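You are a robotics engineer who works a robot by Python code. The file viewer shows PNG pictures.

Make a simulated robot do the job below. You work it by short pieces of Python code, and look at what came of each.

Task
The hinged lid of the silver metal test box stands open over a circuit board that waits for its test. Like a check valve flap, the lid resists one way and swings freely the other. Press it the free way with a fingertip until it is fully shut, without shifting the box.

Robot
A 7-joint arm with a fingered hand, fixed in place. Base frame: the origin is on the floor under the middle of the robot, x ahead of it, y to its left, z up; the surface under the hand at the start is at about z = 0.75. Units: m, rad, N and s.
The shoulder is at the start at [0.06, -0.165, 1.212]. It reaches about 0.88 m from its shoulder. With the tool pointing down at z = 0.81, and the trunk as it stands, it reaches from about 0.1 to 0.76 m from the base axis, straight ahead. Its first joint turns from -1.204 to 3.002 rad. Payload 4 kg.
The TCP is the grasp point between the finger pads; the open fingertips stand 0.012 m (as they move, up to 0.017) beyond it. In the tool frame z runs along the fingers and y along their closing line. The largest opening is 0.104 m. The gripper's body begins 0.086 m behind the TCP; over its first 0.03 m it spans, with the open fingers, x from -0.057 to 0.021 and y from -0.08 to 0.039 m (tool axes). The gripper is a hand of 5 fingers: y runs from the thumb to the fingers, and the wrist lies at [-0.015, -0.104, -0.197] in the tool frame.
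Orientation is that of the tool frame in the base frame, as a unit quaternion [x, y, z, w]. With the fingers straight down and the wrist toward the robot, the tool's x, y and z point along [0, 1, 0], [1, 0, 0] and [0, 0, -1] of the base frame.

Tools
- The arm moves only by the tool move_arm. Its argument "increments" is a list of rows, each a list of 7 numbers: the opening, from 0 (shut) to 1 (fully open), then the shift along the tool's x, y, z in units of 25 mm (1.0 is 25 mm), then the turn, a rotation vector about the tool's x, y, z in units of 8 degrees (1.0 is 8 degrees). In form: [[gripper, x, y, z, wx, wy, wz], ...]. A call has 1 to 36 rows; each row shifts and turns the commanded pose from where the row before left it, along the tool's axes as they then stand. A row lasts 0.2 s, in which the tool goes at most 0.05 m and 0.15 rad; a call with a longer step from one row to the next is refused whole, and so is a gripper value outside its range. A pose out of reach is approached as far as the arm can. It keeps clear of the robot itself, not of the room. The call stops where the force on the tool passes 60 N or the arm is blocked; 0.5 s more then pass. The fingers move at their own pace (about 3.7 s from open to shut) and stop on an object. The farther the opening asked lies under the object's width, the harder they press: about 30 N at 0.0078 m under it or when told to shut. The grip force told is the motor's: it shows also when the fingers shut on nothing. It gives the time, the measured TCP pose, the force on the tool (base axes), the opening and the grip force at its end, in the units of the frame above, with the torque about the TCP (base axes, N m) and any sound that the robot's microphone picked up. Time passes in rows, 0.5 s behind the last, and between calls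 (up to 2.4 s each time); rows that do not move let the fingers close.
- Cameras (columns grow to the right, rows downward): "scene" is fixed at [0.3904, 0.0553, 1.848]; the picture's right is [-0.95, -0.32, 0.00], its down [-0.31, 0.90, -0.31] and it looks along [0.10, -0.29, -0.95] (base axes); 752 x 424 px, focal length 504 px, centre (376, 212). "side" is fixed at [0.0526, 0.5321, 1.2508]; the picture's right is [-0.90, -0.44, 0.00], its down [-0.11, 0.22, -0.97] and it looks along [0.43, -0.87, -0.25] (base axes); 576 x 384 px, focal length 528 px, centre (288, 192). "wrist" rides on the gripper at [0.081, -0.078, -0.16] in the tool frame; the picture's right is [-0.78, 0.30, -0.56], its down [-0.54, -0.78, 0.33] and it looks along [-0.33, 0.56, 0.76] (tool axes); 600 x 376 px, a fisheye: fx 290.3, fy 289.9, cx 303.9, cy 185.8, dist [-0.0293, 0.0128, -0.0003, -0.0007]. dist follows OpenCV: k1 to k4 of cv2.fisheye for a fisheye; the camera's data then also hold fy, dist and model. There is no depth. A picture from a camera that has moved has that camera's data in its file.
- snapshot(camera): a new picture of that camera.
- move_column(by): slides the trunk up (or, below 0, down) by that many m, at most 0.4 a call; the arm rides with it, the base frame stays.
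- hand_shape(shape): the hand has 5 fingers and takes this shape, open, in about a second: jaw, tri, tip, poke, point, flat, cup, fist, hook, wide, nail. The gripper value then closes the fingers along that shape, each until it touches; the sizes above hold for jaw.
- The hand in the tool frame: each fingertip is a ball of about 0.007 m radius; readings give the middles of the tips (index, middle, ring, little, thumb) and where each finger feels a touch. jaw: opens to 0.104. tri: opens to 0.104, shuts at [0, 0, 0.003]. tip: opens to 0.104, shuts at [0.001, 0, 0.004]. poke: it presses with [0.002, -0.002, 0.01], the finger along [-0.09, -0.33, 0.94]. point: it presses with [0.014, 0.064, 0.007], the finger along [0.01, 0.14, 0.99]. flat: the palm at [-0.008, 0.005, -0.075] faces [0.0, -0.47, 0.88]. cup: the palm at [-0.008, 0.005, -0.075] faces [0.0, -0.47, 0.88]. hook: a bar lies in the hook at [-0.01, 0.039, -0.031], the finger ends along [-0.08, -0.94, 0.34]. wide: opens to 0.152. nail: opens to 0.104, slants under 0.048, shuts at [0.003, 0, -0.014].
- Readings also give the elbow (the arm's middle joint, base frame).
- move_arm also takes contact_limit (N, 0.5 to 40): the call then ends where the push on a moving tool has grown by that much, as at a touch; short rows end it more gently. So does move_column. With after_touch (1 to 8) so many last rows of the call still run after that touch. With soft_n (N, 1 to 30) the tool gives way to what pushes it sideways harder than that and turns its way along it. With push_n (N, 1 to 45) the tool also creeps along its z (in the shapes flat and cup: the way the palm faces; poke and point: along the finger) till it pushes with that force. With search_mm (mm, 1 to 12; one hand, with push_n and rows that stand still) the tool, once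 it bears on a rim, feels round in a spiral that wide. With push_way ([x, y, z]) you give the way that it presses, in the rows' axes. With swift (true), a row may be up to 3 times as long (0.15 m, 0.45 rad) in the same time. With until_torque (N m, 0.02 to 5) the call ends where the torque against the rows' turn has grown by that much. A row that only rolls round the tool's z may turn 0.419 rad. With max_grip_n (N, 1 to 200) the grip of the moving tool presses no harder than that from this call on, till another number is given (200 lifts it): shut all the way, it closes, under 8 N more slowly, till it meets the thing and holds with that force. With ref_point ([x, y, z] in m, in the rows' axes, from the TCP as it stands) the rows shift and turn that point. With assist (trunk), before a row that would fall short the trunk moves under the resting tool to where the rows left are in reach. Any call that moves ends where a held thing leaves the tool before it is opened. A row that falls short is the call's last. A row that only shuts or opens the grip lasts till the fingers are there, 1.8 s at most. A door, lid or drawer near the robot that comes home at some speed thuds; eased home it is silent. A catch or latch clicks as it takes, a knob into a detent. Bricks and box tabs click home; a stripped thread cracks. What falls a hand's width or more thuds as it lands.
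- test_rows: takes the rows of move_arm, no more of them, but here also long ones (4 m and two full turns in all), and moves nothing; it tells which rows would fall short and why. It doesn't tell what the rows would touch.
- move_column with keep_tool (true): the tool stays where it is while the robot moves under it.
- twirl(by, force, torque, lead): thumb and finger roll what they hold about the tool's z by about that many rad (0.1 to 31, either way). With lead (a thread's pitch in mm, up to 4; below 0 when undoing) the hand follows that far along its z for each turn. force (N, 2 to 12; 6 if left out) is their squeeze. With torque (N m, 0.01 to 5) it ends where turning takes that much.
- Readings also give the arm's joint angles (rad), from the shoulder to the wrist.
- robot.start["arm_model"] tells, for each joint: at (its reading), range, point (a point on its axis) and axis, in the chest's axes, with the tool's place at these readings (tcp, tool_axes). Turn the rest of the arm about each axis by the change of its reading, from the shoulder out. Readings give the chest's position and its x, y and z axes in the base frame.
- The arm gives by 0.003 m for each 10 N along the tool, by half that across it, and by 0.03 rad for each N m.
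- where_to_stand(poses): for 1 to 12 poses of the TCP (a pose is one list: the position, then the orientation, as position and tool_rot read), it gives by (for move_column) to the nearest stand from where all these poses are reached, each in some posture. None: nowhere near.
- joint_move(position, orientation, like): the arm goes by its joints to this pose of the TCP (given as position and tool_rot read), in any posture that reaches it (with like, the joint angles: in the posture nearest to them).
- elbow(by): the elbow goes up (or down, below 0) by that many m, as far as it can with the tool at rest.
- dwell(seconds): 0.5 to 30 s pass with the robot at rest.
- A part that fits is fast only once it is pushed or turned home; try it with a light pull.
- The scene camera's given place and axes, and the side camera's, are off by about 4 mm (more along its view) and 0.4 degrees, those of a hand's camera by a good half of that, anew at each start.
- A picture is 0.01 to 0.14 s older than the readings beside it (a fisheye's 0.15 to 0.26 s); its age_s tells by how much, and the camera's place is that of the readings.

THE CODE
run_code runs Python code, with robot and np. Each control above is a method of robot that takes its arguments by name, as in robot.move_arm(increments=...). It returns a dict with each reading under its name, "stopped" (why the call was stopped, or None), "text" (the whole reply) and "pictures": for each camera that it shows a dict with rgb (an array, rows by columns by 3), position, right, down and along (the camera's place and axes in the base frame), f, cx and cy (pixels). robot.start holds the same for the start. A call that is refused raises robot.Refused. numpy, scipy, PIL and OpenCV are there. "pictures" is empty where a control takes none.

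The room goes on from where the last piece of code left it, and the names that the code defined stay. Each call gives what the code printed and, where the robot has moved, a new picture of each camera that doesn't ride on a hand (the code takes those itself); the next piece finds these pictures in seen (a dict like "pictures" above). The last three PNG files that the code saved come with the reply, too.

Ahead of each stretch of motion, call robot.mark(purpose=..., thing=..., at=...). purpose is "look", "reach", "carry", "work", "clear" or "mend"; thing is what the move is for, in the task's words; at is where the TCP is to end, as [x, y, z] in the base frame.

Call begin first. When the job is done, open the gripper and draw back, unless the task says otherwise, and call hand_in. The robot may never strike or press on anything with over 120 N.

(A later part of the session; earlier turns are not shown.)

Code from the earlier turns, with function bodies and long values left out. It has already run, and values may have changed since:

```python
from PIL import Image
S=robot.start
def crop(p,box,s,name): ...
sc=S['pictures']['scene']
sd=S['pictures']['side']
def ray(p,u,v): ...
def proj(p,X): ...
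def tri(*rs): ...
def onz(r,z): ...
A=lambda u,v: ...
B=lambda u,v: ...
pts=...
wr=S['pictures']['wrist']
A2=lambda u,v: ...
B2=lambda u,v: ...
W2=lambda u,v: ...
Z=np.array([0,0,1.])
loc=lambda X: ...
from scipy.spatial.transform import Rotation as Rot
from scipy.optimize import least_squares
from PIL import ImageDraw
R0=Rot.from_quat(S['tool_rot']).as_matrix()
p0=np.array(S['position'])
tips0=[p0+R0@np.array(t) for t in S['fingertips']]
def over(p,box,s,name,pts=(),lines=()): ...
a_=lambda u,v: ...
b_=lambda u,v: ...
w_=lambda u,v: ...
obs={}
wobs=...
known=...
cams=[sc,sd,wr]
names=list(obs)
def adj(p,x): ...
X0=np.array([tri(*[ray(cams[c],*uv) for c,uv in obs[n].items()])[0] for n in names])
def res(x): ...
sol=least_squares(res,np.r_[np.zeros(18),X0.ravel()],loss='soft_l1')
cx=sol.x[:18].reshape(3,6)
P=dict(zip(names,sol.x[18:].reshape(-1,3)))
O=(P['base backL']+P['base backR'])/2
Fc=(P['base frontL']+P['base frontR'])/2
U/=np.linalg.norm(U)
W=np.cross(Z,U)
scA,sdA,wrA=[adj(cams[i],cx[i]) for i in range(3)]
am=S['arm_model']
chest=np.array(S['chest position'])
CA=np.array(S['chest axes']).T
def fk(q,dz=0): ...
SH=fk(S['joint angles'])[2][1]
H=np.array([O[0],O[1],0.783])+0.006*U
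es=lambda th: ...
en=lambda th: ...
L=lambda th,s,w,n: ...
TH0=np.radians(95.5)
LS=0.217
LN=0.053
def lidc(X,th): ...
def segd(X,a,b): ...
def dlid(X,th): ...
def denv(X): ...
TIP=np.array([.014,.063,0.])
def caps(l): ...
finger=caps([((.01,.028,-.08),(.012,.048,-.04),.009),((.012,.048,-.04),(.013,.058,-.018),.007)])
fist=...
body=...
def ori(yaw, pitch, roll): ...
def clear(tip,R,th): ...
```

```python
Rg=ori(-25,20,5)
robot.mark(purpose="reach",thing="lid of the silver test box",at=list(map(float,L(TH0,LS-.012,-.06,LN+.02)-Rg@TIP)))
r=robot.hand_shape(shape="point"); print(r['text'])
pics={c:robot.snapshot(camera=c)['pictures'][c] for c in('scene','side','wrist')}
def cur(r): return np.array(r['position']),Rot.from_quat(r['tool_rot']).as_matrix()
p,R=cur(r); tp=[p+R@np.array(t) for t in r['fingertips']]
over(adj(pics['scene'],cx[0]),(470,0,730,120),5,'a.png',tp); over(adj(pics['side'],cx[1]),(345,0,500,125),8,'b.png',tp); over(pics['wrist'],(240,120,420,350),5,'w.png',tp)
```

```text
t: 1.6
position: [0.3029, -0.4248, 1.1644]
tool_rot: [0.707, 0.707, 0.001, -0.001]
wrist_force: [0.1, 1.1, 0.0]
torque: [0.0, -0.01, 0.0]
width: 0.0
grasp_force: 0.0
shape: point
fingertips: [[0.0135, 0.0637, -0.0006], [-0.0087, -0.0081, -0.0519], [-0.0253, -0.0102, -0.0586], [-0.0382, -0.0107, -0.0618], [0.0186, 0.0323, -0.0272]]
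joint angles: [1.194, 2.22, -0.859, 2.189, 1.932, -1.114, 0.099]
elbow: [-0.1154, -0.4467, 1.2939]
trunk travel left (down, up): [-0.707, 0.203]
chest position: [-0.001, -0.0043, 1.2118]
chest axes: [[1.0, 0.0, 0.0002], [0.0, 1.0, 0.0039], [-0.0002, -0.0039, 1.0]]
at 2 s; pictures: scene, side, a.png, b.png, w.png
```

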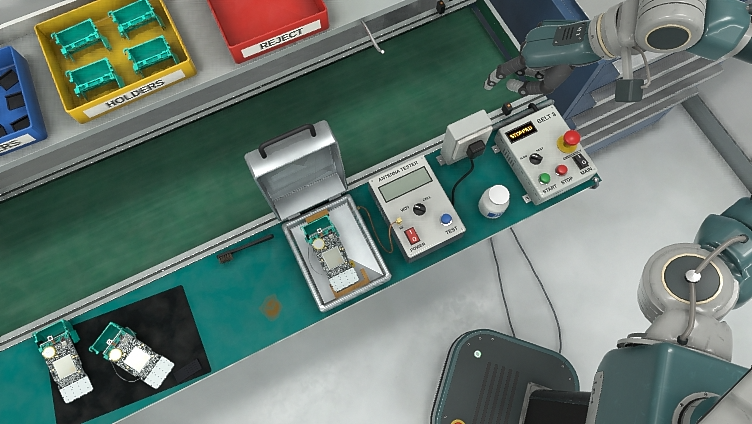

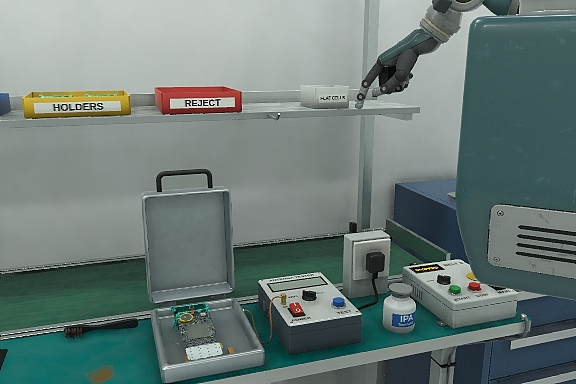

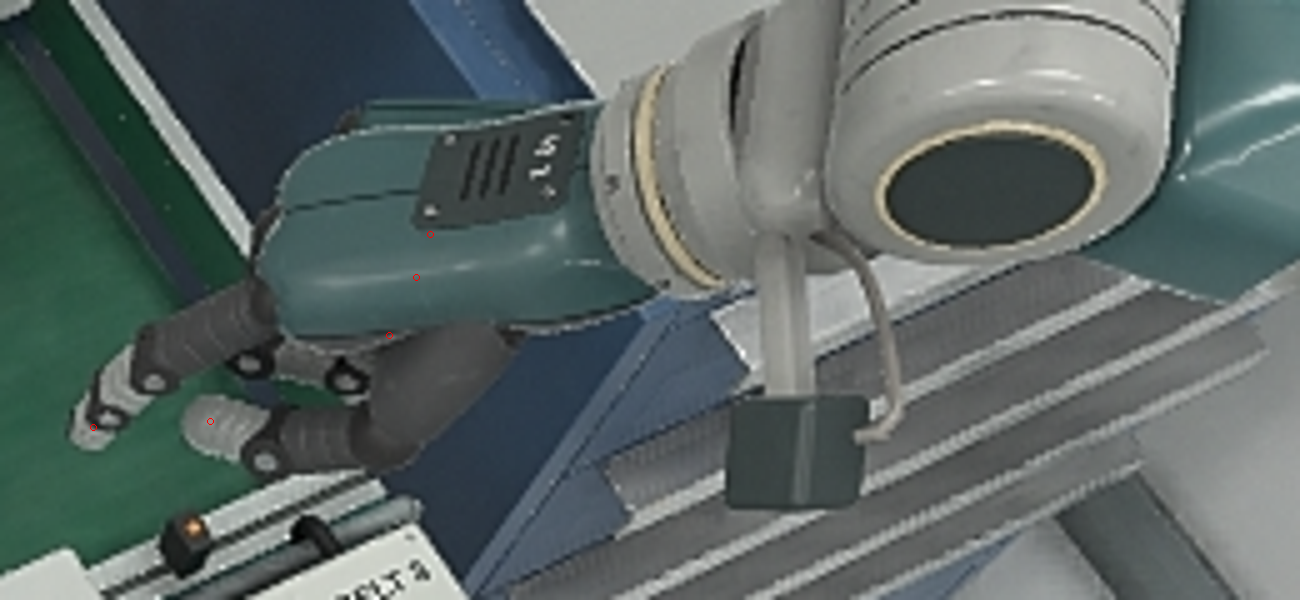

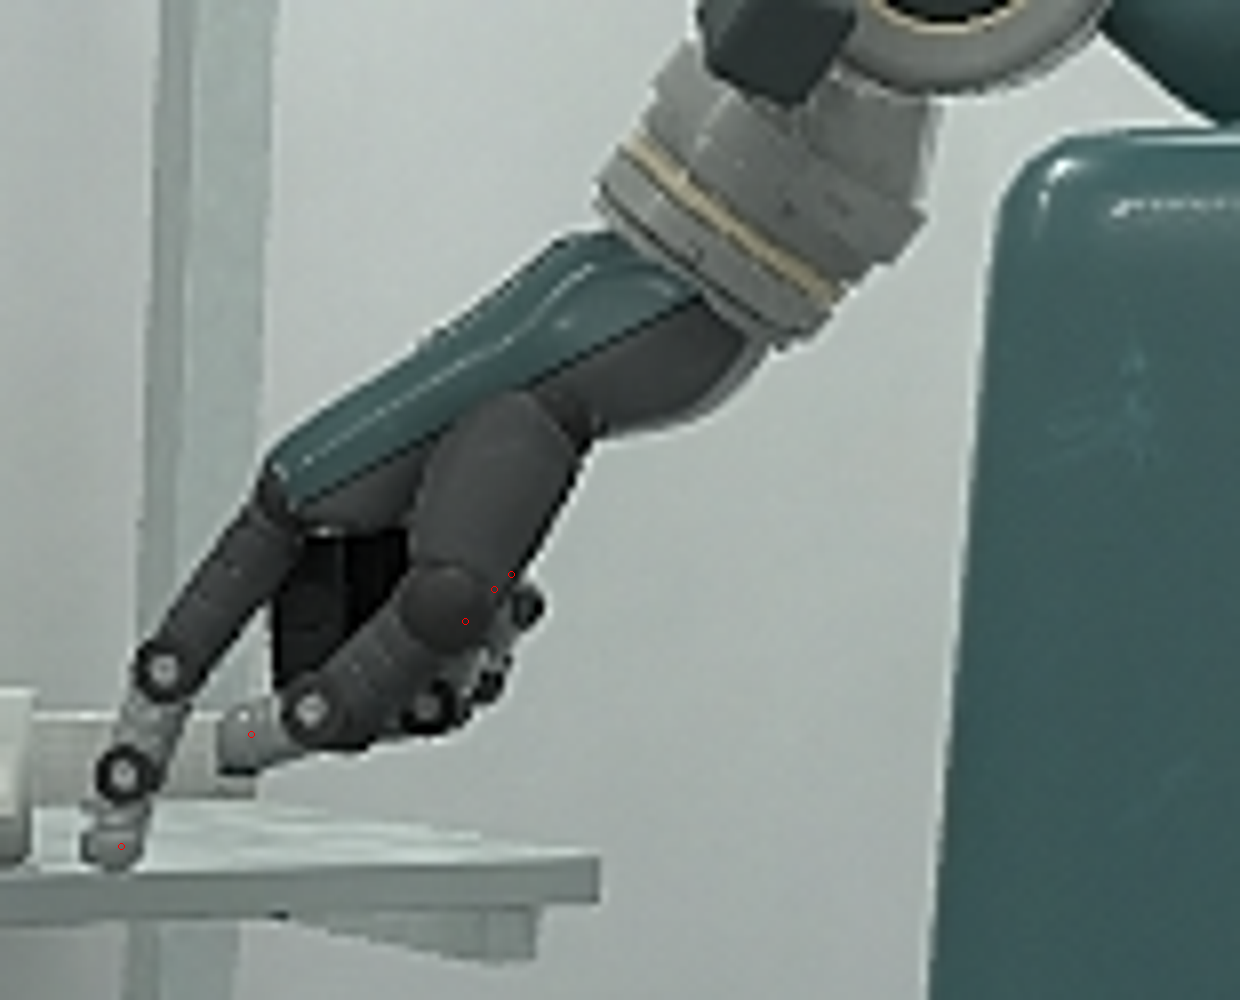

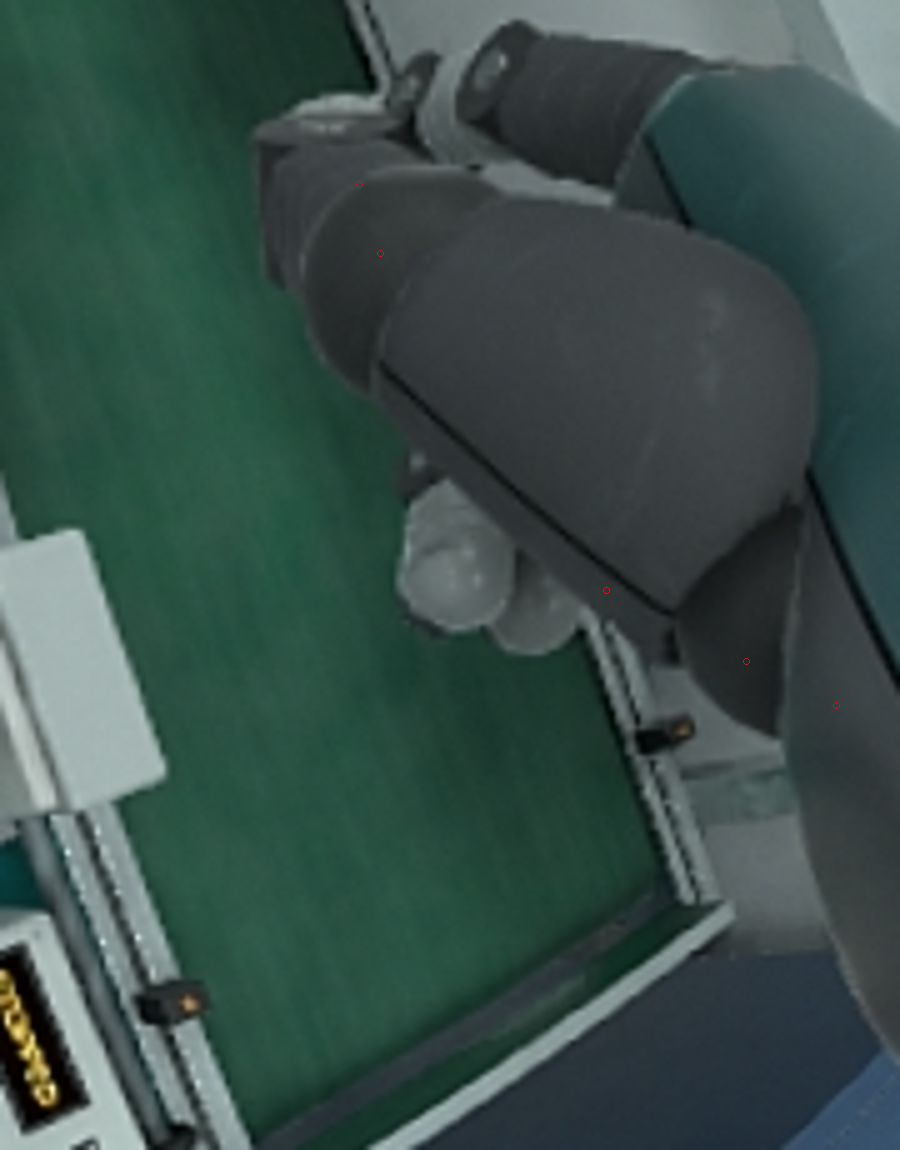

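```python
s2,d2=adj(pics['scene'],cx[0]),adj(pics['side'],cx[1])
for n,a,b in [('idx PIP',(153,380),(161,666)),('idx DIP',(108,418),(123,773)),('th IP',(266,461),(311,708)),('th MCP',(385,440),(450,605)),('mid DIP',(346,379),(428,707))]:
    X,e=tri(ray(s2,470+a[0]/5-.5,a[1]/5-.5),ray(d2,345+b[0]/8-.5,b[1]/8-.5)); print(n,R.T@(X-p),np.array(e))
TIP=np.array([.0135,.0637,-.0006])
finger=caps([((.008,.028,-.078),(.011,.053,-.04),.009),((.011,.053,-.04),(.0125,.061,-.017),.007)])
fist=caps([((.0186,.0323,-.0272),(.019,.018,-.032),.009),((.019,.018,-.032),(.016,-.013,-.056),.0105),((.013,-.013,-.058),(.008,-.028,-.09),.015)]
 +[s for x,dy,dz in((-.009,0,0),(-.027,-.005,-.005),(-.045,-.01,-.012)) for s in(((x,.028+dy,-.078),(x,.02+dy,-.033+dz),.01),((x,.02+dy,-.033+dz),(x,-.003+dy,-.034+dz),.009),((x,-.003+dy,-.034+dz),(x,-.009,-.052+dz),.008))])
body=caps([((x,.02,-.085),(x,-.04,-.118),.017) for x in(-.04,-.017,.005)]+[((-.015,-.062,-.142),(-.015,-.08,-.165),.04),((-.035,-.104,-.197),(.005,-.104,-.197),.048),((.084,-.085,-.165),(.02,-.085,-.165),.028)])
out=[]
for w in(-.068,-.06,-.03,0,.03,.06):
 for yaw in range(-50,31,10):
  for pitch in range(0,46,5):
    for roll in range(-20,31,10):
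        c=clear(L(TH0,LS-.012,w,LN+.007),ori(yaw,pitch,roll),TH0)
        c2=clear(L(TH0,LS-.005,w,LN+.02),ori(yaw,pitch,roll),TH0)
        if c2[3]>.025 and c2[4]<.635 and c[0]>.001: out.append((w,yaw,pitch,roll,*c[:3],*c2[3:]))
out=np.array(out)
for w in np.unique(out[:,0]):
    o=out[out[:,0]==w]; print(o[np.argsort(-o[:,5])[:8]])
```

```text
idx PIP [ 0.0208  0.0531 -0.042 ] [0.0004 0.0004]
idx DIP [ 0.0207  0.0614 -0.0178] [0.0003 0.0003]
th IP [ 0.0315  0.0146 -0.0342] [0.0005 0.0005]
th MCP [ 0.0293 -0.014  -0.0565] [0.0002 0.0002]
mid DIP [-0.0042 -0.0019 -0.0331] [0.0002 0.0002]
[[ -0.068  -10.      20.       0.       0.0027   0.0118   0.0357   0.0272
    0.5478]
 [ -0.068  -20.      15.      10.       0.0041   0.0103   0.0393   0.0289
    0.5588]
 [ -0.068  -10.      25.     -10.       0.0012   0.0094   0.0303   0.0331
    0.5297]
 [ -0.068  -20.      15.       0.       0.0017   0.009    0.0336   0.0311
    0.5201]
 [ -0.068  -30.       0.      30.       0.0053   0.0087   0.0433   0.0282
    0.5698]
 [ -0.068  -20.      20.       0.       0.0028   0.0081   0.0344   0.0343
    0.541 ]
 [ -0.068  -10.      30.     -10.       0.0022   0.0079   0.0307   0.0271
    0.5506]
 [ -0.068  -30.       5.      20.       0.0041   0.0076   0.039    0.0311
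    0.5517]]
[[ -0.06   -10.      15.       0.       0.0017   0.0052   0.0309   0.0286
    0.5304]
 [ -0.06   -10.      20.       0.       0.0027   0.0041   0.0318   0.0272
    0.5509]
 [ -0.06   -20.       5.      10.       0.0019   0.0034   0.0321   0.0297
    0.5196]
 [ -0.06   -20.      10.      10.       0.003    0.003    0.0334   0.0319
    0.5403]
 [ -0.06   -20.      15.      10.       0.0041   0.003    0.0353   0.0291
    0.5619]
 [ -0.06   -10.      25.     -10.       0.0012   0.0015   0.0267   0.0331
    0.5332]
 [ -0.06   -20.      15.       0.       0.0017   0.001    0.0291   0.0388
    0.5234]
 [ -0.06   -30.       0.      30.       0.0053   0.0007   0.0391   0.0323
    0.5729]]
[[ -0.03   -20.      15.       0.       0.0017  -0.0031   0.0218   0.0414
    0.5368]
 [ -0.03   -30.       5.      10.       0.0017  -0.0035   0.0208   0.0509
    0.5309]
 [ -0.03   -10.      25.     -10.       0.0012  -0.004    0.0228   0.0331
    0.5469]
 [ -0.03   -20.      25.     -10.       0.0014  -0.0045   0.0222   0.0407
    0.5418]
 [ -0.03   -20.       5.      10.       0.0019  -0.0046   0.0211   0.0435
    0.5322]
 [ -0.03   -30.      15.       0.       0.0016  -0.0056   0.0213   0.0497
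    0.5349]
 [ -0.03   -10.      40.     -20.       0.0017  -0.0065   0.0245   0.0281
    0.5734]
 [ -0.03   -30.      20.       0.       0.0028  -0.0067   0.0246   0.0423
    0.5552]]
[[  0.     -50.       5.      10.       0.0014  -0.0081   0.021    0.063
    0.5632]
 [  0.     -20.       5.      10.       0.0019  -0.0082   0.0209   0.0435
    0.5461]
 [  0.     -50.      15.       0.       0.0013  -0.0082   0.0208   0.0631
    0.5611]
 [  0.     -20.       0.      20.       0.0031  -0.0083   0.0238   0.0395
    0.5612]
 [  0.     -50.      25.     -10.       0.0013  -0.0084   0.0201   0.0632
    0.5589]
 [  0.     -50.      35.     -20.       0.0013  -0.0086   0.0194   0.0633
    0.5566]
 [  0.       0.      15.       0.       0.0016  -0.009    0.0236   0.026
    0.5657]
 [  0.       0.       5.      10.       0.0023  -0.0094   0.0227   0.0279
    0.5632]]
[[  0.03   -50.       5.      10.       0.0014  -0.0081   0.021    0.063
    0.5818]
 [  0.03   -50.      15.       0.       0.0013  -0.0082   0.0208   0.0631
    0.5796]
 [  0.03   -50.      25.     -10.       0.0013  -0.0084   0.02     0.0632
    0.5773]
 [  0.03   -50.      35.     -20.       0.0013  -0.0086   0.0192   0.0633
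    0.5749]
 [  0.03   -10.       0.      10.       0.001   -0.0093   0.0174   0.0433
    0.5465]
 [  0.03     0.       5.      10.       0.0023  -0.0094   0.0227   0.0279
    0.5761]
 [  0.03   -10.      30.     -10.       0.0022  -0.0094   0.0257   0.0271
    0.5993]
 [  0.03   -10.      40.     -20.       0.0017  -0.0094   0.0245   0.0281
    0.607 ]]
[[  0.06   -50.       5.      10.       0.0014  -0.0081   0.0212   0.063
    0.6013]
 [  0.06   -50.      15.       0.       0.0013  -0.0082   0.0208   0.0631
    0.599 ]
 [  0.06   -50.      25.     -10.       0.0013  -0.0084   0.02     0.0632
    0.5966]
 [  0.06   -50.      35.     -20.       0.0013  -0.0086   0.0192   0.0633
    0.5941]
 [  0.06     0.       5.      10.       0.0023  -0.0094   0.0227   0.0279
    0.5901]
 [  0.06   -10.      40.     -20.       0.0017  -0.0094   0.0268   0.0281
    0.6253]
 [  0.06   -20.      35.     -10.       0.0036  -0.0095   0.0293   0.0273
    0.634 ]
 [  0.06   -10.       0.      20.       0.0034  -0.0106   0.0245   0.0324
    0.5946]]
at 2 s; pictures: none, as the robot has not moved
```

```python
finger=caps([((.010,.028,-.078),(.0135,.053,-.042),.009),((.0135,.053,-.042),(.0135,.0614,-.018),.007)])
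fist=caps([((.0186,.0323,-.0272),(.024,.0146,-.034),.009),((.024,.0146,-.034),(.027,-.014,-.056),.0105),((.025,-.014,-.06),(.01,-.028,-.09),.015)]
 +[s for x,dy,dz in((-.009,0,0),(-.027,-.005,-.005),(-.045,-.01,-.012)) for s in(((x,.028+dy,-.078),(x,.02+dy,-.033+dz),.01),((x,.02+dy,-.033+dz),(x,-.003+dy,-.034+dz),.009),((x,-.003+dy,-.034+dz),(x,-.009,-.052+dz),.008))])
def dbox(c,lo,hi):
    q=np.maximum(np.array(lo)-c,c-np.array(hi)); return np.linalg.norm(np.maximum(q,0),axis=1)+np.minimum(q.max(1),0)
def denv(X):
    c=np.stack([(X-O)@U,(X-O)@W,X[:,2]],-1)
    d=segd(c,(.073,-.2,1.135),(.16,-.2,1.128))-.007
    for lo,hi in(((.145,-1,1.10),(.5,1,1.2)),((-.08,-.43,.7),(.02,-.30,.89)),((-.215,-.29,.7),(-.01,-.115,.84)),((-.22,-.62,.7),(0,-.42,.87)),((-.2,-.4,.7),(-.13,-.33,.84)),((-.23,-1,.6),(.5,1,.76))):
        d=np.minimum(d,dbox(c,lo,hi))
    return d
def ori2(side,pitch,lean):
    # start: tool y along U, z down; pitch about hinge axis; side: swing the wrist to the right about U; lean: twist about the vertical before that
    Rb=np.array([W,U,-Z]).T
    rv=lambda a,d:Rot.from_rotvec(a*np.radians(d)).as_matrix()
    return rv(U,side)@rv(W,pitch)@rv(Z,lean)@Rb
out=[]
for ds in(.015,.025,.035):
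 for w in(-.068,):
  for side in range(0,91,10):
   for pitch in range(0,61,5):
    for lean in range(-40,61,10):
        Rr=ori2(side,pitch,lean)
        c=clear(L(TH0,LS-ds,w,LN+.007),Rr,TH0)
        c2=clear(L(TH0,LS-ds,w,LN+.02),Rr,TH0)
        if c2[3]>.04 and c2[4]<.62 and c[0]>.002: out.append((ds,side,pitch,lean,*c[:3],*c2[3:],np.degrees(Rot.from_matrix(Rr@R.T).magnitude())))
out=np.array(out); np.set_printoptions(linewidth=150)
for sdv in np.unique(out[:,1]):
    o=out[out[:,1]==sdv]; print(o[np.argsort(-o[:,5])[:5]])
```

```text
[[  0.015    0.      20.      10.       0.0025   0.0031   0.0325   0.0423   0.5305  40.2551]
 [  0.015    0.      20.       0.       0.0024  -0.004    0.0283   0.0488   0.5374  49.1512]
 [  0.025    0.      25.       0.       0.0036  -0.0063   0.0236   0.0473   0.5554  51.2677]
 [  0.015    0.      25.       0.       0.0039  -0.0063   0.0314   0.0411   0.5564  51.2677]
 [  0.025    0.      20.     -30.       0.0022  -0.0073   0.0113   0.0516   0.5901  77.3873]]
[[  0.015   10.      20.     -10.       0.0024  -0.005    0.0322   0.05     0.5294  57.4879]
 [  0.025   10.      25.     -10.       0.0037  -0.007    0.0281   0.0486   0.5471  58.8486]
 [  0.015   10.      25.     -10.       0.0039  -0.007    0.0351   0.0423   0.5481  58.8486]
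 [  0.025   10.      30.     -10.       0.0052  -0.0075   0.0317   0.041    0.5666  60.5591]
 [  0.035   10.      30.     -10.       0.0052  -0.0075   0.0262   0.0469   0.5657  60.5591]]
[[  0.015   20.      20.     -20.       0.0025  -0.0063   0.0369   0.0504   0.5259  67.0259]
 [  0.015   20.      25.     -20.       0.0039  -0.0064   0.0397   0.0429   0.5442  67.6566]
 [  0.025   20.      25.     -20.       0.0038  -0.0065   0.0336   0.0442   0.5433  67.6566]
 [  0.035   20.      25.     -20.       0.0038  -0.0065   0.0288   0.044    0.5425  67.6566]
 [  0.015   20.      20.     -30.       0.0026  -0.0144   0.0336   0.048    0.5453  76.1375]]
[[  0.015   30.      20.     -30.       0.0026  -0.0048   0.0423   0.0423   0.5264  77.1723]
 [  0.025   30.      20.     -30.       0.0024  -0.0051   0.0372   0.0419   0.5256  77.1723]]
[[ 0.035  40.     20.     60.      0.0037  0.0154  0.0569  0.0462  0.6061 48.8599]
 [ 0.035  40.     15.     60.      0.0022  0.0147  0.056   0.0561  0.5892 46.5805]
 [ 0.025  40.     15.     60.      0.0022  0.0147  0.0572  0.047   0.5868 46.5805]
 [ 0.025  40.     20.     50.      0.0034  0.0133  0.0565  0.0402  0.5754 45.3895]
 [ 0.035  40.     20.     50.      0.0034  0.0133  0.0548  0.0484  0.5776 45.3895]]
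[[ 0.025  50.     20.     60.      0.004   0.0163  0.0622  0.0739  0.6191 57.6445]
 [ 0.015  50.     20.     60.      0.004   0.0163  0.0626  0.0663  0.6163 57.6445]
 [ 0.025  50.     25.     50.      0.0051  0.0156  0.0614  0.0614  0.6072 56.5293]
 [ 0.015  50.     25.     50.      0.0051  0.0156  0.0622  0.0525  0.6046 56.5293]
 [ 0.035  50.     25.     50.      0.0051  0.0156  0.0614  0.0705  0.61   56.5293]]
[[ 0.035  60.     30.     40.      0.0065  0.0159  0.0642  0.0552  0.6177 65.2516]
 [ 0.015  60.     30.     40.      0.0065  0.0159  0.0642  0.0681  0.6116 65.2516]
 [ 0.025  60.     30.     40.      0.0065  0.0159  0.0642  0.0615  0.6146 65.2516]
 [ 0.025  60.     35.     30.      0.0077  0.0153  0.0635  0.0562  0.608  65.8639]
 [ 0.035  60.     35.     30.      0.0077  0.0153  0.0635  0.0654  0.6108 65.8639]]
[[ 0.015  70.     40.     20.      0.0091  0.0161  0.0657  0.045   0.6193 74.7171]
 [ 0.025  70.     35.     20.      0.0077  0.0154  0.0647  0.0494  0.6024 73.5699]
 [ 0.035  70.     35.     20.      0.0077  0.0154  0.0647  0.0425  0.6056 73.5699]
 [ 0.015  70.     35.     20.      0.0077  0.0154  0.0647  0.0568  0.5994 73.5699]
 [ 0.035  70.     40.     10.      0.009   0.0145  0.0642  0.041   0.6058 74.8948]]
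[[  0.015   80.      40.      10.       0.0092   0.0163   0.0661   0.0467   0.6172  82.2012]
 [  0.025   80.      35.       0.       0.0078   0.0143   0.0644   0.0426   0.583   82.8661]
 [  0.015   80.      35.       0.       0.0078   0.0143   0.0644   0.048    0.58    82.8661]
 [  0.015   80.      30.       0.       0.0064   0.0133   0.0637   0.041    0.5598  83.1617]
 [  0.035   80.      30.     -10.       0.0064   0.0117   0.0626   0.0407   0.5528  85.587 ]]
[[  0.025   90.      25.     -20.       0.0054   0.0118   0.0631   0.0409   0.5377  96.616 ]
 [  0.015   90.      25.     -20.       0.0054   0.0118   0.0631   0.0432   0.5347  96.616 ]
 [  0.025   90.      20.     -20.       0.004    0.0105   0.0623   0.0409   0.5188  98.3268]
 [  0.015   90.      20.     -20.       0.004    0.0105   0.0623   0.0441   0.5156  98.3268]
 [  0.025   90.      15.     -20.       0.0026   0.0089   0.0609   0.0409   0.5009 100.2019]]
at 2 s; pictures: none, as the robot has not moved
```

```python
from scipy.spatial.transform import Slerp
SC,WC=LS-.025,-.062
for a in((50,22,50),(55,25,45),(55,22,50),(55,28,42)):
    print(a,clear(L(TH0,SC,WC,LN+.007),ori2(*a),TH0),clear(L(TH0,SC,WC,LN+.022),ori2(*a),TH0))
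R1=ori2(55,25,45)
def rows_for(p,R,poses,g=1.0):
    rows=[]
    for tip,Rn in poses:
        pn=tip-Rn@TIP
        rows.append([g,*map(float,R.T@(pn-p)/.025),*map(float,Rot.from_matrix(R.T@Rn).as_rotvec()/np.radians(8))]); p,R=pn,Rn
    return rows
def slerp(Ra,Rb,t): return Slerp([0,1],Rot.from_matrix([Ra,Rb]))(np.clip(t,0,1)).as_matrix()
def bez(cp,t):
    cp=[np.array(c) for c in cp]
    while len(cp)>1: cp=[a+(b-a)*t for a,b in zip(cp,cp[1:])]
    return cp[0]
G=lambda u,w,z:np.array([O[0],O[1],0])+u*U+w*W+z*Z
tip0=p+R@TIP; pre=L(TH0,SC,WC,LN+.022); print(loc(tip0),loc(pre))
N=18; sm=lambda t:.5-.5*np.cos(np.pi*t)
app=[]
for i in range(1,N+1):
    t=sm(i/N); app.append((bez([tip0,G(.0,-.23,1.04),G(.10,-.15,.97),pre],t),slerp(R,R1,t/.9)))
for tip,Rn in app: print(loc(tip),clear(tip,Rn,TH0),dlid(tip[None],TH0)-.007, loc(tip+Rn@(np.array([-.015,-.104,-.197])-TIP)))
rows=rows_for(p,R,app)
print(robot.test_rows(increments=rows)['text'])
R2=ori2(5,10,45)
def arcpose(th,n=LN+.007): return L(th,SC,WC,n),slerp(R1,R2,(TH0-th)/TH0)
for d in range(95,-1,-10):
    tip,Rn=arcpose(np.radians(d)); print(d,loc(tip),clear(tip,Rn,np.radians(d)))
print(robot.test_rows(increments=rows_for(p,R,app+[arcpose(np.radians(d)) for d in np.linspace(95,0,16)]))['text'])
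```

```text
(50, 22, 50) [0.0042 0.0092 0.055  0.0675 0.5847] [0.0192 0.0113 0.0598 0.0672 0.5991]
(55, 25, 45) [0.0051 0.0093 0.0567 0.0556 0.5895] [0.0201 0.0116 0.0618 0.0654 0.6038]
(55, 22, 50) [0.0043 0.0095 0.057  0.0505 0.5934] [0.0193 0.0118 0.0618 0.0599 0.6076]
(55, 28, 42) [0.0059 0.0094 0.0568 0.0625 0.5919] [0.0209 0.0121 0.0623 0.0668 0.6063]
[-0.0717 -0.3112  1.165 ] [ 0.0991 -0.062   0.9669]
[-0.0701 -0.3093  1.1622] [0.3002 0.3244 0.3647 0.1738 0.344 ] [0.2884] [-0.1668 -0.4505  1.3577]
[-0.0652 -0.3038  1.1539] [0.2899 0.3142 0.3546 0.165  0.3462] [0.278] [-0.1592 -0.45    1.347 ]
[-0.057  -0.2949  1.1407] [0.2733 0.2977 0.3385 0.1511 0.3508] [0.2613] [-0.1466 -0.4492  1.3295]
[-0.0456 -0.2827  1.1234] [0.2514 0.2758 0.3171 0.1334 0.3593] [0.2392] [-0.1293 -0.4478  1.3058]
[-0.0313 -0.2677  1.1034] [0.2255 0.2497 0.2916 0.1141 0.3727] [0.213] [-0.1077 -0.4454  1.2769]
[-0.0147 -0.2504  1.0818] [0.197  0.2209 0.2636 0.0962 0.3918] [0.1843] [-0.0826 -0.4418  1.2438]
[ 0.0036 -0.2311  1.0599] [0.1679 0.1911 0.2349 0.0795 0.4161] [0.1548] [-0.0553 -0.4365  1.2078]
[ 0.0225 -0.2105  1.0391] [0.1401 0.1621 0.2072 0.07   0.4445] [0.1267] [-0.0271 -0.4292  1.1703]
[ 0.0409 -0.1891  1.0202] [0.1149 0.1357 0.1821 0.069  0.475 ] [0.1015] [ 0.0005 -0.4198  1.1328]
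[ 0.0576 -0.1676  1.0042] [0.0912 0.1126 0.1589 0.0579 0.5054] [0.078] [ 0.0259 -0.4083  1.0967]
[ 0.0718 -0.1466  0.9913] [0.0694 0.0914 0.1371 0.0486 0.5339] [0.0566] [ 0.0479 -0.3951  1.0632]
[ 0.0829 -0.1266  0.9816] [0.0504 0.0724 0.1175 0.0551 0.5588] [0.0369] [ 0.0657 -0.3806  1.0335]
[ 0.0906 -0.1084  0.9749] [0.0359 0.055  0.1015 0.0629 0.5794] [0.0215] [ 0.079  -0.3659  1.0082]
[ 0.0955 -0.0926  0.9707] [0.0261 0.0401 0.0886 0.0678 0.5953] [0.0134] [ 0.0881 -0.3517  0.9876]
[ 0.0979 -0.0796  0.9684] [0.021  0.0278 0.0776 0.0655 0.6015] [0.0137] [ 0.0917 -0.339   0.9808]
[ 0.0989 -0.0699  0.9674] [0.0199 0.0189 0.0689 0.0655 0.6031] [0.0148] [ 0.0927 -0.3294  0.9797]
[ 0.0991 -0.064   0.967 ] [0.0201 0.0134 0.0636 0.0654 0.6037] [0.015] [ 0.0929 -0.3235  0.9793]
[ 0.0991 -0.062   0.9669] [0.0201 0.0116 0.0618 0.0654 0.6038] [0.015] [ 0.0929 -0.3215  0.9792]
would fall short: row 11, 12, 13, 14, 15, 16, 18 (row 11: joint 5 at its end (1 is at the shoulder); short by 0.027 m and 0.087 rad; another posture of the arm reaches the last pose; with assist the robot looks for a place from which the rows are in reach)
fingertips at the last pose, as now bent (base frame): [[0.663, -0.356, 0.967], [0.594, -0.411, 0.947], [0.596, -0.426, 0.938], [0.598, -0.436, 0.93], [0.628, -0.375, 0.971]]
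95 [ 0.0825 -0.062   0.969 ] [0.0051 0.0093 0.0567 0.0558 0.5871]
85 [ 0.049  -0.062   0.9795] [0.0063 0.0085 0.0554 0.0683 0.5397]
75 [ 0.0143 -0.062   0.984 ] [0.0077 0.0075 0.0546 0.0921 0.4935]
65 [-0.0208 -0.062   0.9824] [0.0093 0.0061 0.0548 0.106  0.4495]
55 [-0.055  -0.062   0.9747] [0.011  0.0051 0.056  0.1117 0.4087]
45 [-0.0873 -0.062   0.9612] [0.0127 0.006  0.0583 0.108  0.3724]
35 [-0.1169 -0.062   0.9423] [0.0142 0.0091 0.0615 0.0988 0.3422]
25 [-0.1427 -0.062   0.9185] [0.0156 0.0137 0.0656 0.0842 0.3197]
15 [-0.1639 -0.062   0.8906] [0.0165 0.019  0.0703 0.0635 0.3066]
5 [-0.18   -0.062   0.8595] [0.0171 0.0244 0.075  0.0377 0.3039]
would fall short: row 11, 12, 13, 14, 15, 16, 18, 30, 31, 32, 33 (row 11: joint 5 at its end (1 is at the shoulder); short by 0.027 m and 0.087 rad; another posture of the arm reaches the last pose; with assist the robot looks for a place from which the rows are in reach)
fingertips at the last pose, as now bent (base frame): [[0.463, -0.154, 0.842], [0.394, -0.186, 0.893], [0.392, -0.203, 0.897], [0.391, -0.217, 0.897], [0.433, -0.155, 0.871]]
at 2 s; pictures: scene, side
```

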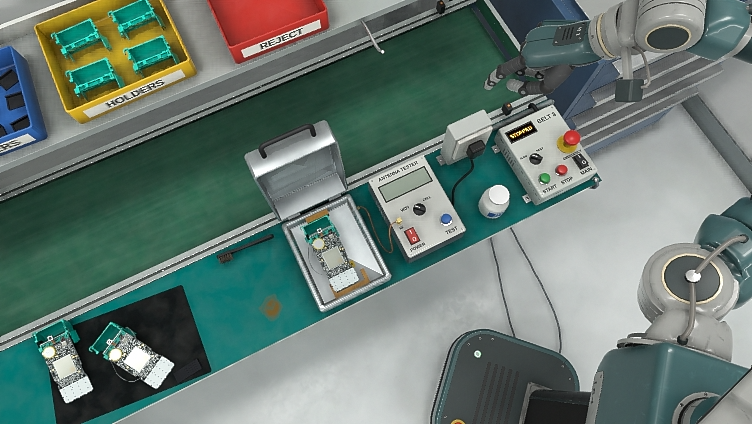

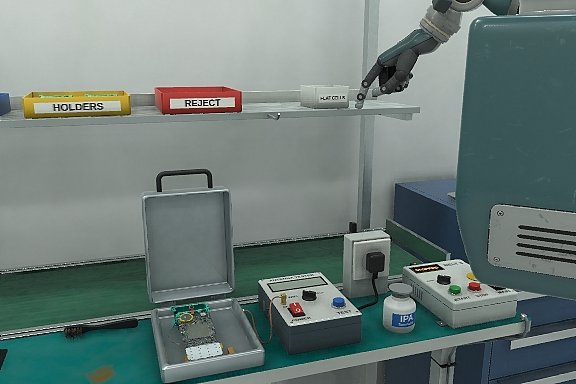

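```python
def ik(q,pt,Rt):
    q=np.array(q,float)
    for _ in range(30):
        p_,R_,_J=fk(q); e=np.r_[pt-p_,Rot.from_matrix(Rt@R_.T).as_rotvec()*.3]
        if np.linalg.norm(e)<1e-4: break
        Jm=[]
        for i in range(7):
            d=q.copy();d[i]+=1e-4;p2,Rb,_=fk(d);Jm.append(np.r_[p2-p_,Rot.from_matrix(Rb@R_.T).as_rotvec()*.3]/1e-4)
        Jm=np.array(Jm).T; q+=Jm.T@np.linalg.solve(Jm@Jm.T+1e-4*np.eye(6),e)
    return q
def trace(poses,q):
    for tip,Rn in poses:
        q=ik(q,tip-Rn@TIP,Rn); print(np.round(q,2),fk(q)[2][3])
trace(app+[arcpose(np.radians(d)) for d in np.linspace(95,0,8)],r['joint angles'])
def mkapp(R1,pre,k=.9,N=18):
    return [(bez([tip0,G(.0,-.23,1.04),G(.10,-.15,pre[2]),pre],sm(i/N)),slerp(R,R1,sm(i/N)/k)) for i in range(1,N+1)]
for a in((40,20,50),(40,20,58),(45,22,50),(45,25,50),(50,25,50)):
    R1=ori2(*a); pre=L(TH0,LS-.035,WC,LN+.022); ap=mkapp(R1,pre)
    print(a,np.min([clear(t_,R_,TH0) for t_,R_ in ap],0),clear(*ap[-1],TH0)[4],robot.test_rows(increments=rows_for(p,R,ap))['text'].split('\n')[0])
```

```text
[ 1.2   2.21 -0.88  2.17  1.94 -1.1   0.08] [-0.1135 -0.4466  1.293 ]
[ 1.2   2.19 -0.92  2.16  1.93 -1.07  0.07] [-0.1094 -0.45    1.2899]
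[ 1.21  2.17 -0.98  2.15  1.93 -1.01  0.06] [-0.1019 -0.4556  1.2847]
[ 1.22  2.12 -1.07  2.12  1.93 -0.94  0.04] [-0.0906 -0.4633  1.2775]
[ 1.23  2.07 -1.16  2.07  1.96 -0.86 -0.01] [-0.0747 -0.4726  1.2681]
[ 1.25  1.99 -1.26  2.    2.02 -0.78 -0.09] [-0.0542 -0.4826  1.2562]
[ 1.28  1.91 -1.38  1.9   2.12 -0.7  -0.21] [-0.0293 -0.4921  1.2423]
[ 1.33  1.81 -1.51  1.79  2.29 -0.65 -0.37] [-0.0003 -0.4996  1.2279]
[ 1.38  1.71 -1.64  1.66  2.53 -0.62 -0.59] [ 0.0322 -0.5041  1.2155]
[ 1.41  1.6  -1.76  1.52  2.82 -0.63 -0.84] [ 0.068  -0.505   1.2065]
[ 1.38  1.49 -1.83  1.39  3.1  -0.69 -1.05] [ 0.1048 -0.5019  1.1979]
[ 1.31  1.38 -1.83  1.25  3.31 -0.78 -1.18] [ 0.1386 -0.4948  1.1856]
[ 1.25  1.28 -1.82  1.13  3.44 -0.87 -1.25] [ 0.1665 -0.4852  1.1705]
[ 1.19  1.2  -1.8   1.02  3.53 -0.95 -1.28] [ 0.1884 -0.4747  1.1554]
[ 1.18  1.16 -1.79  0.98  3.55 -0.96 -1.28] [ 0.2001 -0.4682  1.1487]
[ 1.18  1.14 -1.79  0.97  3.55 -0.95 -1.28] [ 0.2061 -0.4649  1.1466]
[ 1.18  1.13 -1.79  0.96  3.55 -0.94 -1.27] [ 0.2094 -0.4631  1.1456]
[ 1.18  1.12 -1.79  0.96  3.55 -0.94 -1.27] [ 0.2105 -0.4625  1.1453]
[ 1.19  1.17 -1.78  1.08  3.55 -0.88 -1.3 ] [ 0.1961 -0.4707  1.152 ]
[ 1.33  1.35 -1.84  1.44  3.39 -0.59 -1.23] [ 0.1498 -0.4917  1.1837]
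[ 1.49  1.46 -1.95  1.72  3.07 -0.35 -0.98] [ 0.1148 -0.5004  1.1998]
[ 1.76  1.52 -2.19  1.94  2.24 -0.2  -0.19] [ 0.0938 -0.5034  1.2066]
[ 1.96  1.53 -2.4   2.12  1.17 -0.27  0.86] [ 0.0901 -0.5038  1.2085]
[ 1.91  1.47 -2.41  2.24  0.69 -0.44  1.34] [ 0.1102 -0.5014  1.214 ]
[ 1.81  1.33 -2.41  2.31  0.45 -0.63  1.61] [ 0.1536 -0.4918  1.2193]
[ 1.69  1.16 -2.39  2.3   0.36 -0.8   1.77] [ 0.2081 -0.4709  1.2148]
(40, 20, 50) [0.0183 0.0089 0.0532 0.0367 0.3439] 0.5799499081914979 every row is in reach
(40, 20, 58) [0.0185 0.0119 0.0559 0.0284 0.3439] 0.6025612282020876 every row is in reach
(45, 22, 50) [0.019  0.0106 0.0571 0.0417 0.3439] 0.5938917240247071 every row is in reach
(45, 25, 50) [0.0199 0.0118 0.0586 0.0347 0.3441] 0.6043930452567509 every row is in reach
(50, 25, 50) [0.02   0.0126 0.0612 0.0418 0.3441] 0.6122502299635563 every row is in reach
at 2 s; pictures: scene, side
```

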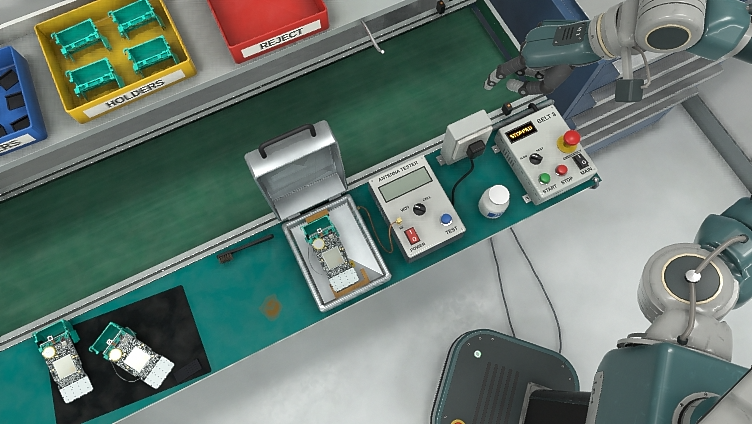

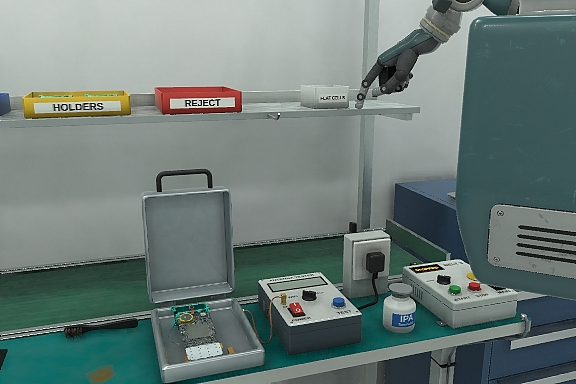

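```python
SC,WC=LS-.032,-.063
R1=ori2(45,22,50); pre=L(TH0,SC,WC-.003,LN+.022); app=mkapp(R1,pre)
for tip,Rn in app[6:]: print(loc(tip),clear(tip,Rn,TH0),dlid(tip[None],TH0)-.007)
for a in((30,20,50),(20,20,50),(20,10,55),(15,25,50),(25,10,65)):
    R2=ori2(*a); ds=np.linspace(95,0,16); arc=[arcpose(np.radians(d)) for d in ds]
    print(a,np.min([clear(*x,np.radians(d)) for x,d in zip(arc,ds)],0),R2@np.array([.01,.14,.99]),robot.test_rows(increments=rows_for(p,R,app+arc))['text'].split('\n')[0])
    q=r['joint angles']
    for tip,Rn in app: q=ik(q,tip-Rn@TIP,Rn)
    trace(arc[::3],q)
```

```text
[ 0.0036 -0.2313  1.0575] [0.1664 0.1898 0.2324 0.0798 0.4117] [0.1541]
[ 0.0225 -0.2108  1.0356] [0.1383 0.1606 0.2041 0.071  0.4391] [0.126]
[ 0.0408 -0.1896  1.0156] [0.1131 0.1342 0.1786 0.0671 0.4686] [0.1011]
[ 0.0575 -0.1684  0.9985] [0.0898 0.1115 0.1554 0.0595 0.4982] [0.0785]
[ 0.0716 -0.1478  0.9847] [0.0688 0.0911 0.134  0.0423 0.5258] [0.0578]
[ 0.0826 -0.1283  0.9744] [0.0506 0.0728 0.1149 0.04   0.55  ] [0.0386]
[ 0.0903 -0.1107  0.9674] [0.0364 0.0562 0.0993 0.0473 0.5698] [0.0236]
[ 0.095  -0.0953  0.9632] [0.0267 0.0419 0.087  0.0538 0.585 ] [0.0151]
[ 0.0974 -0.0828  0.961 ] [0.0211 0.0301 0.0762 0.0555 0.5909] [0.0139]
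[ 0.0983 -0.0736  0.9602] [0.0192 0.0214 0.0678 0.0556 0.5923] [0.0149]
[ 0.0984 -0.0679  0.96  ] [0.0191 0.016  0.0626 0.0556 0.5928] [0.015]
[ 0.0984 -0.066   0.96  ] [0.0191 0.0142 0.0608 0.0557 0.5929] [0.015]
(30, 20, 50) [ 0.0042  0.0085  0.0533 -0.0159  0.3712] [ 0.2254  0.5926 -0.7732] every row is in reach
[ 1.16  1.22 -1.64  1.15  3.26 -0.76 -1.19] [ 0.1829 -0.477   1.156 ]
[ 1.22  1.39 -1.68  1.52  3.17 -0.53 -1.12] [ 0.1358 -0.4951  1.1811]
[ 1.22  1.49 -1.71  1.79  3.1  -0.33 -1.09] [ 0.1043 -0.5017  1.1924]
[ 1.15  1.52 -1.72  1.98  3.18 -0.15 -1.23] [ 0.092  -0.5031  1.1936]
[ 0.29  1.47 -0.95  2.07  3.57 -0.   -1.74] [ 0.085  -0.501   1.1651]
[-0.01  1.32 -0.73  2.05  3.54  0.1  -1.86] [ 0.0736 -0.4904  1.1135]
(20, 20, 50) [0.0042 0.0078 0.0533 0.002  0.3541] [ 0.124   0.4917 -0.8618] every row is in reach
[ 1.16  1.22 -1.64  1.15  3.26 -0.76 -1.18] [ 0.1829 -0.4771  1.1561]
[ 1.27  1.39 -1.72  1.53  3.08 -0.51 -1.03] [ 0.1353 -0.4955  1.1851]
[ 1.37  1.49 -1.82  1.81  2.77 -0.32 -0.76] [ 0.1036 -0.502   1.1977]
[ 1.47  1.53 -1.98  2.01  2.15 -0.17 -0.17] [ 0.0922 -0.5034  1.2005]
[ 1.41  1.49 -2.03  2.12  0.87 -0.15  1.06] [ 0.1041 -0.5018  1.1954]
[ 1.16  1.39 -1.91  2.13  0.29 -0.25  1.6 ] [ 0.129  -0.4959  1.1744]
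(20, 10, 55) [0.0042 0.0076 0.0532 0.0024 0.3419] [ 0.2486  0.3895 -0.8867] every row is in reach
[ 1.16  1.22 -1.64  1.15  3.26 -0.76 -1.19] [ 0.1828 -0.4771  1.1561]
[ 1.25  1.4  -1.7   1.54  3.11 -0.49 -1.1 ] [ 0.1333 -0.4959  1.1844]
[ 1.32  1.5  -1.78  1.84  2.84 -0.26 -0.89] [ 0.1005 -0.5024  1.197 ]
[ 1.61  1.53 -2.15  2.05  1.82 -0.07  0.05] [ 0.0906 -0.5036  1.202 ]
[ 0.89  1.49 -1.54  2.16  0.21 -0.21  1.55] [ 0.0955 -0.5021  1.1833]
[ 0.75  1.39 -1.53  2.17 -0.07 -0.38  1.71] [ 0.1148 -0.4956  1.1537]
(15, 25, 50) [0.0042 0.0078 0.0532 0.0073 0.3614] [ 0.0065  0.4913 -0.8709] every row is in reach
[ 1.16  1.22 -1.64  1.15  3.26 -0.76 -1.18] [ 0.183  -0.477   1.1562]
[ 1.3   1.39 -1.74  1.52  3.03 -0.53 -0.97] [ 0.1371 -0.4953  1.187 ]
[ 1.44  1.48 -1.87  1.8   2.64 -0.37 -0.6 ] [ 0.1069 -0.5017  1.1999]
[ 1.54  1.51 -2.    1.99  2.07 -0.28 -0.04] [ 0.0965 -0.503   1.2023]
[ 1.56  1.47 -2.12  2.1   1.41 -0.25  0.6 ] [ 0.1107 -0.5011  1.2006]
[ 1.45  1.36 -2.14  2.1   0.9  -0.28  1.11] [ 0.1442 -0.4938  1.1907]
(25, 10, 65) [ 0.0042  0.009   0.0533 -0.0085  0.3738] [ 0.2926  0.4638 -0.8361] every row is in reach
[ 1.16  1.22 -1.64  1.15  3.26 -0.76 -1.19] [ 0.183  -0.477   1.1559]
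[ 1.21  1.38 -1.67  1.5   3.16 -0.54 -1.18] [ 0.1369 -0.4948  1.1803]
[ 1.21  1.48 -1.69  1.78  3.09 -0.34 -1.2 ] [ 0.1055 -0.5014  1.1916]
[ 1.12  1.52 -1.69  1.96  3.18 -0.16 -1.41] [ 0.0928 -0.503   1.193 ]
[ 0.28  1.46 -0.93  2.06  3.59 -0.01 -1.99] [ 0.0851 -0.5009  1.1646]
[-0.04  1.31 -0.67  2.04  3.54  0.1  -2.17] [ 0.0705 -0.4894  1.1099]
at 2 s; pictures: scene, side
```

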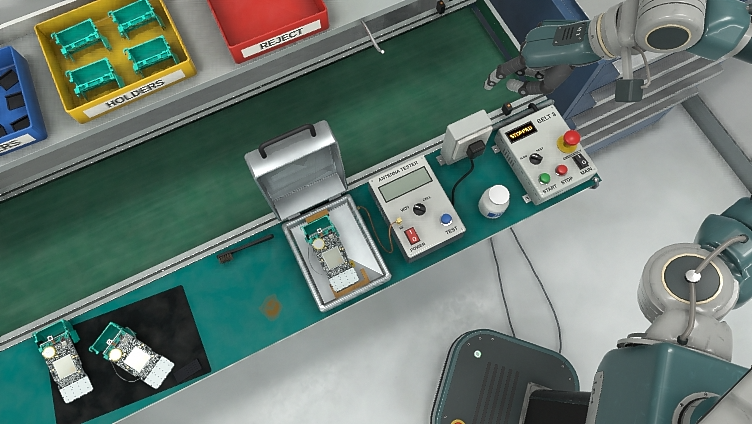

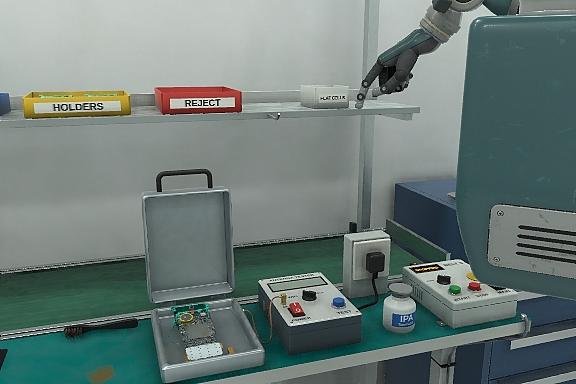

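```python
R2=ori2(0,25,45); ds=np.linspace(95,0,16); arc=[arcpose(np.radians(d)) for d in ds]
print(np.min([clear(*x,np.radians(d)) for x,d in zip(arc,ds)],0))
t=robot.test_rows(increments=rows_for(p,R,app+arc))['text']; print(t)
if t.startswith('every row'):
    robot.mark(purpose="reach",thing="lid of the silver test box",at=list(map(float,pre-R1@TIP)))
    r=robot.move_arm(increments=rows_for(p,R,app)); print(r['text'])
    p,R=cur(r); print(lidc(p+R@np.array(r['fingertips'][0]),TH0),clear(p+R@TIP,R,TH0))
    def lidlines(th):
        c=lambda s,w,n:L(th,s,w,n); o=[]
        for w in(-.082,.082):
            k=[c(.007,w,0),c(LS,w,0),c(LS,w,LN),c(.007,w,LN)]; o+=list(zip(k,k[1:]+k[:1]))
        return o+[(c(s,-.082,n),c(s,.082,n)) for s in(.007,LS) for n in(0,LN)]
    def look(th,lines=True):
        global pics
        pics={c:robot.snapshot(camera=c)['pictures'][c] for c in('scene','side','wrist')}
        tp=[p+R@np.array(r['fingertips'][0])]; ll=lidlines(th) if lines else ()
        over(adj(pics['scene'],cx[0]),(220,60,480,340),4,'a.png',tp,ll); over(adj(pics['side'],cx[1]),(110,130,400,384),4,'b.png',tp,ll); over(pics['wrist'],(0,0,600,376),2,'w.png',tp,ll)
    look(TH0)
```

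```text
[0.0042 0.006  0.0523 0.029  0.3461]
every row is in reach
fingertips at the last pose, as now bent (base frame): [[0.467, -0.16, 0.842], [0.413, -0.2, 0.903], [0.412, -0.217, 0.906], [0.411, -0.231, 0.905], [0.446, -0.165, 0.876]]
t: 6.7
position: [0.6045, -0.3713, 0.9279]
tool_rot: [0.56, 0.718, 0.382, -0.16]
wrist_force: [0.9, -0.2, 0.2]
torque: [0.03, -0.03, -0.01]
width: 0.0
grasp_force: 0.1
shape: point
fingertips: [[0.014, 0.0634, -0.0008], [-0.0085, -0.0067, -0.0579], [-0.0245, -0.0097, -0.0636], [-0.0376, -0.0101, -0.0671], [0.0188, 0.0299, -0.0266]]
joint angles: [0.663, 1.131, -0.819, 1.094, 2.679, -0.831, -0.867]
elbow: [0.1668, -0.4644, 1.0961]
joints allow a turn about the tool's z of: [2.793, -0.698]
trunk travel left (down, up): [-0.707, 0.203]
chest position: [0.0029, -0.005, 1.2109]
chest axes: [[1.0, 0.0, -0.0019], [0.0, 1.0, 0.0042], [0.0019, -0.0042, 1.0]]
[ 0.1858 -0.066   0.0723] [0.0169 0.0133 0.0597 0.0557 0.5908]
at 7 s; pictures: scene, side, a.png, b.png, w.png
```

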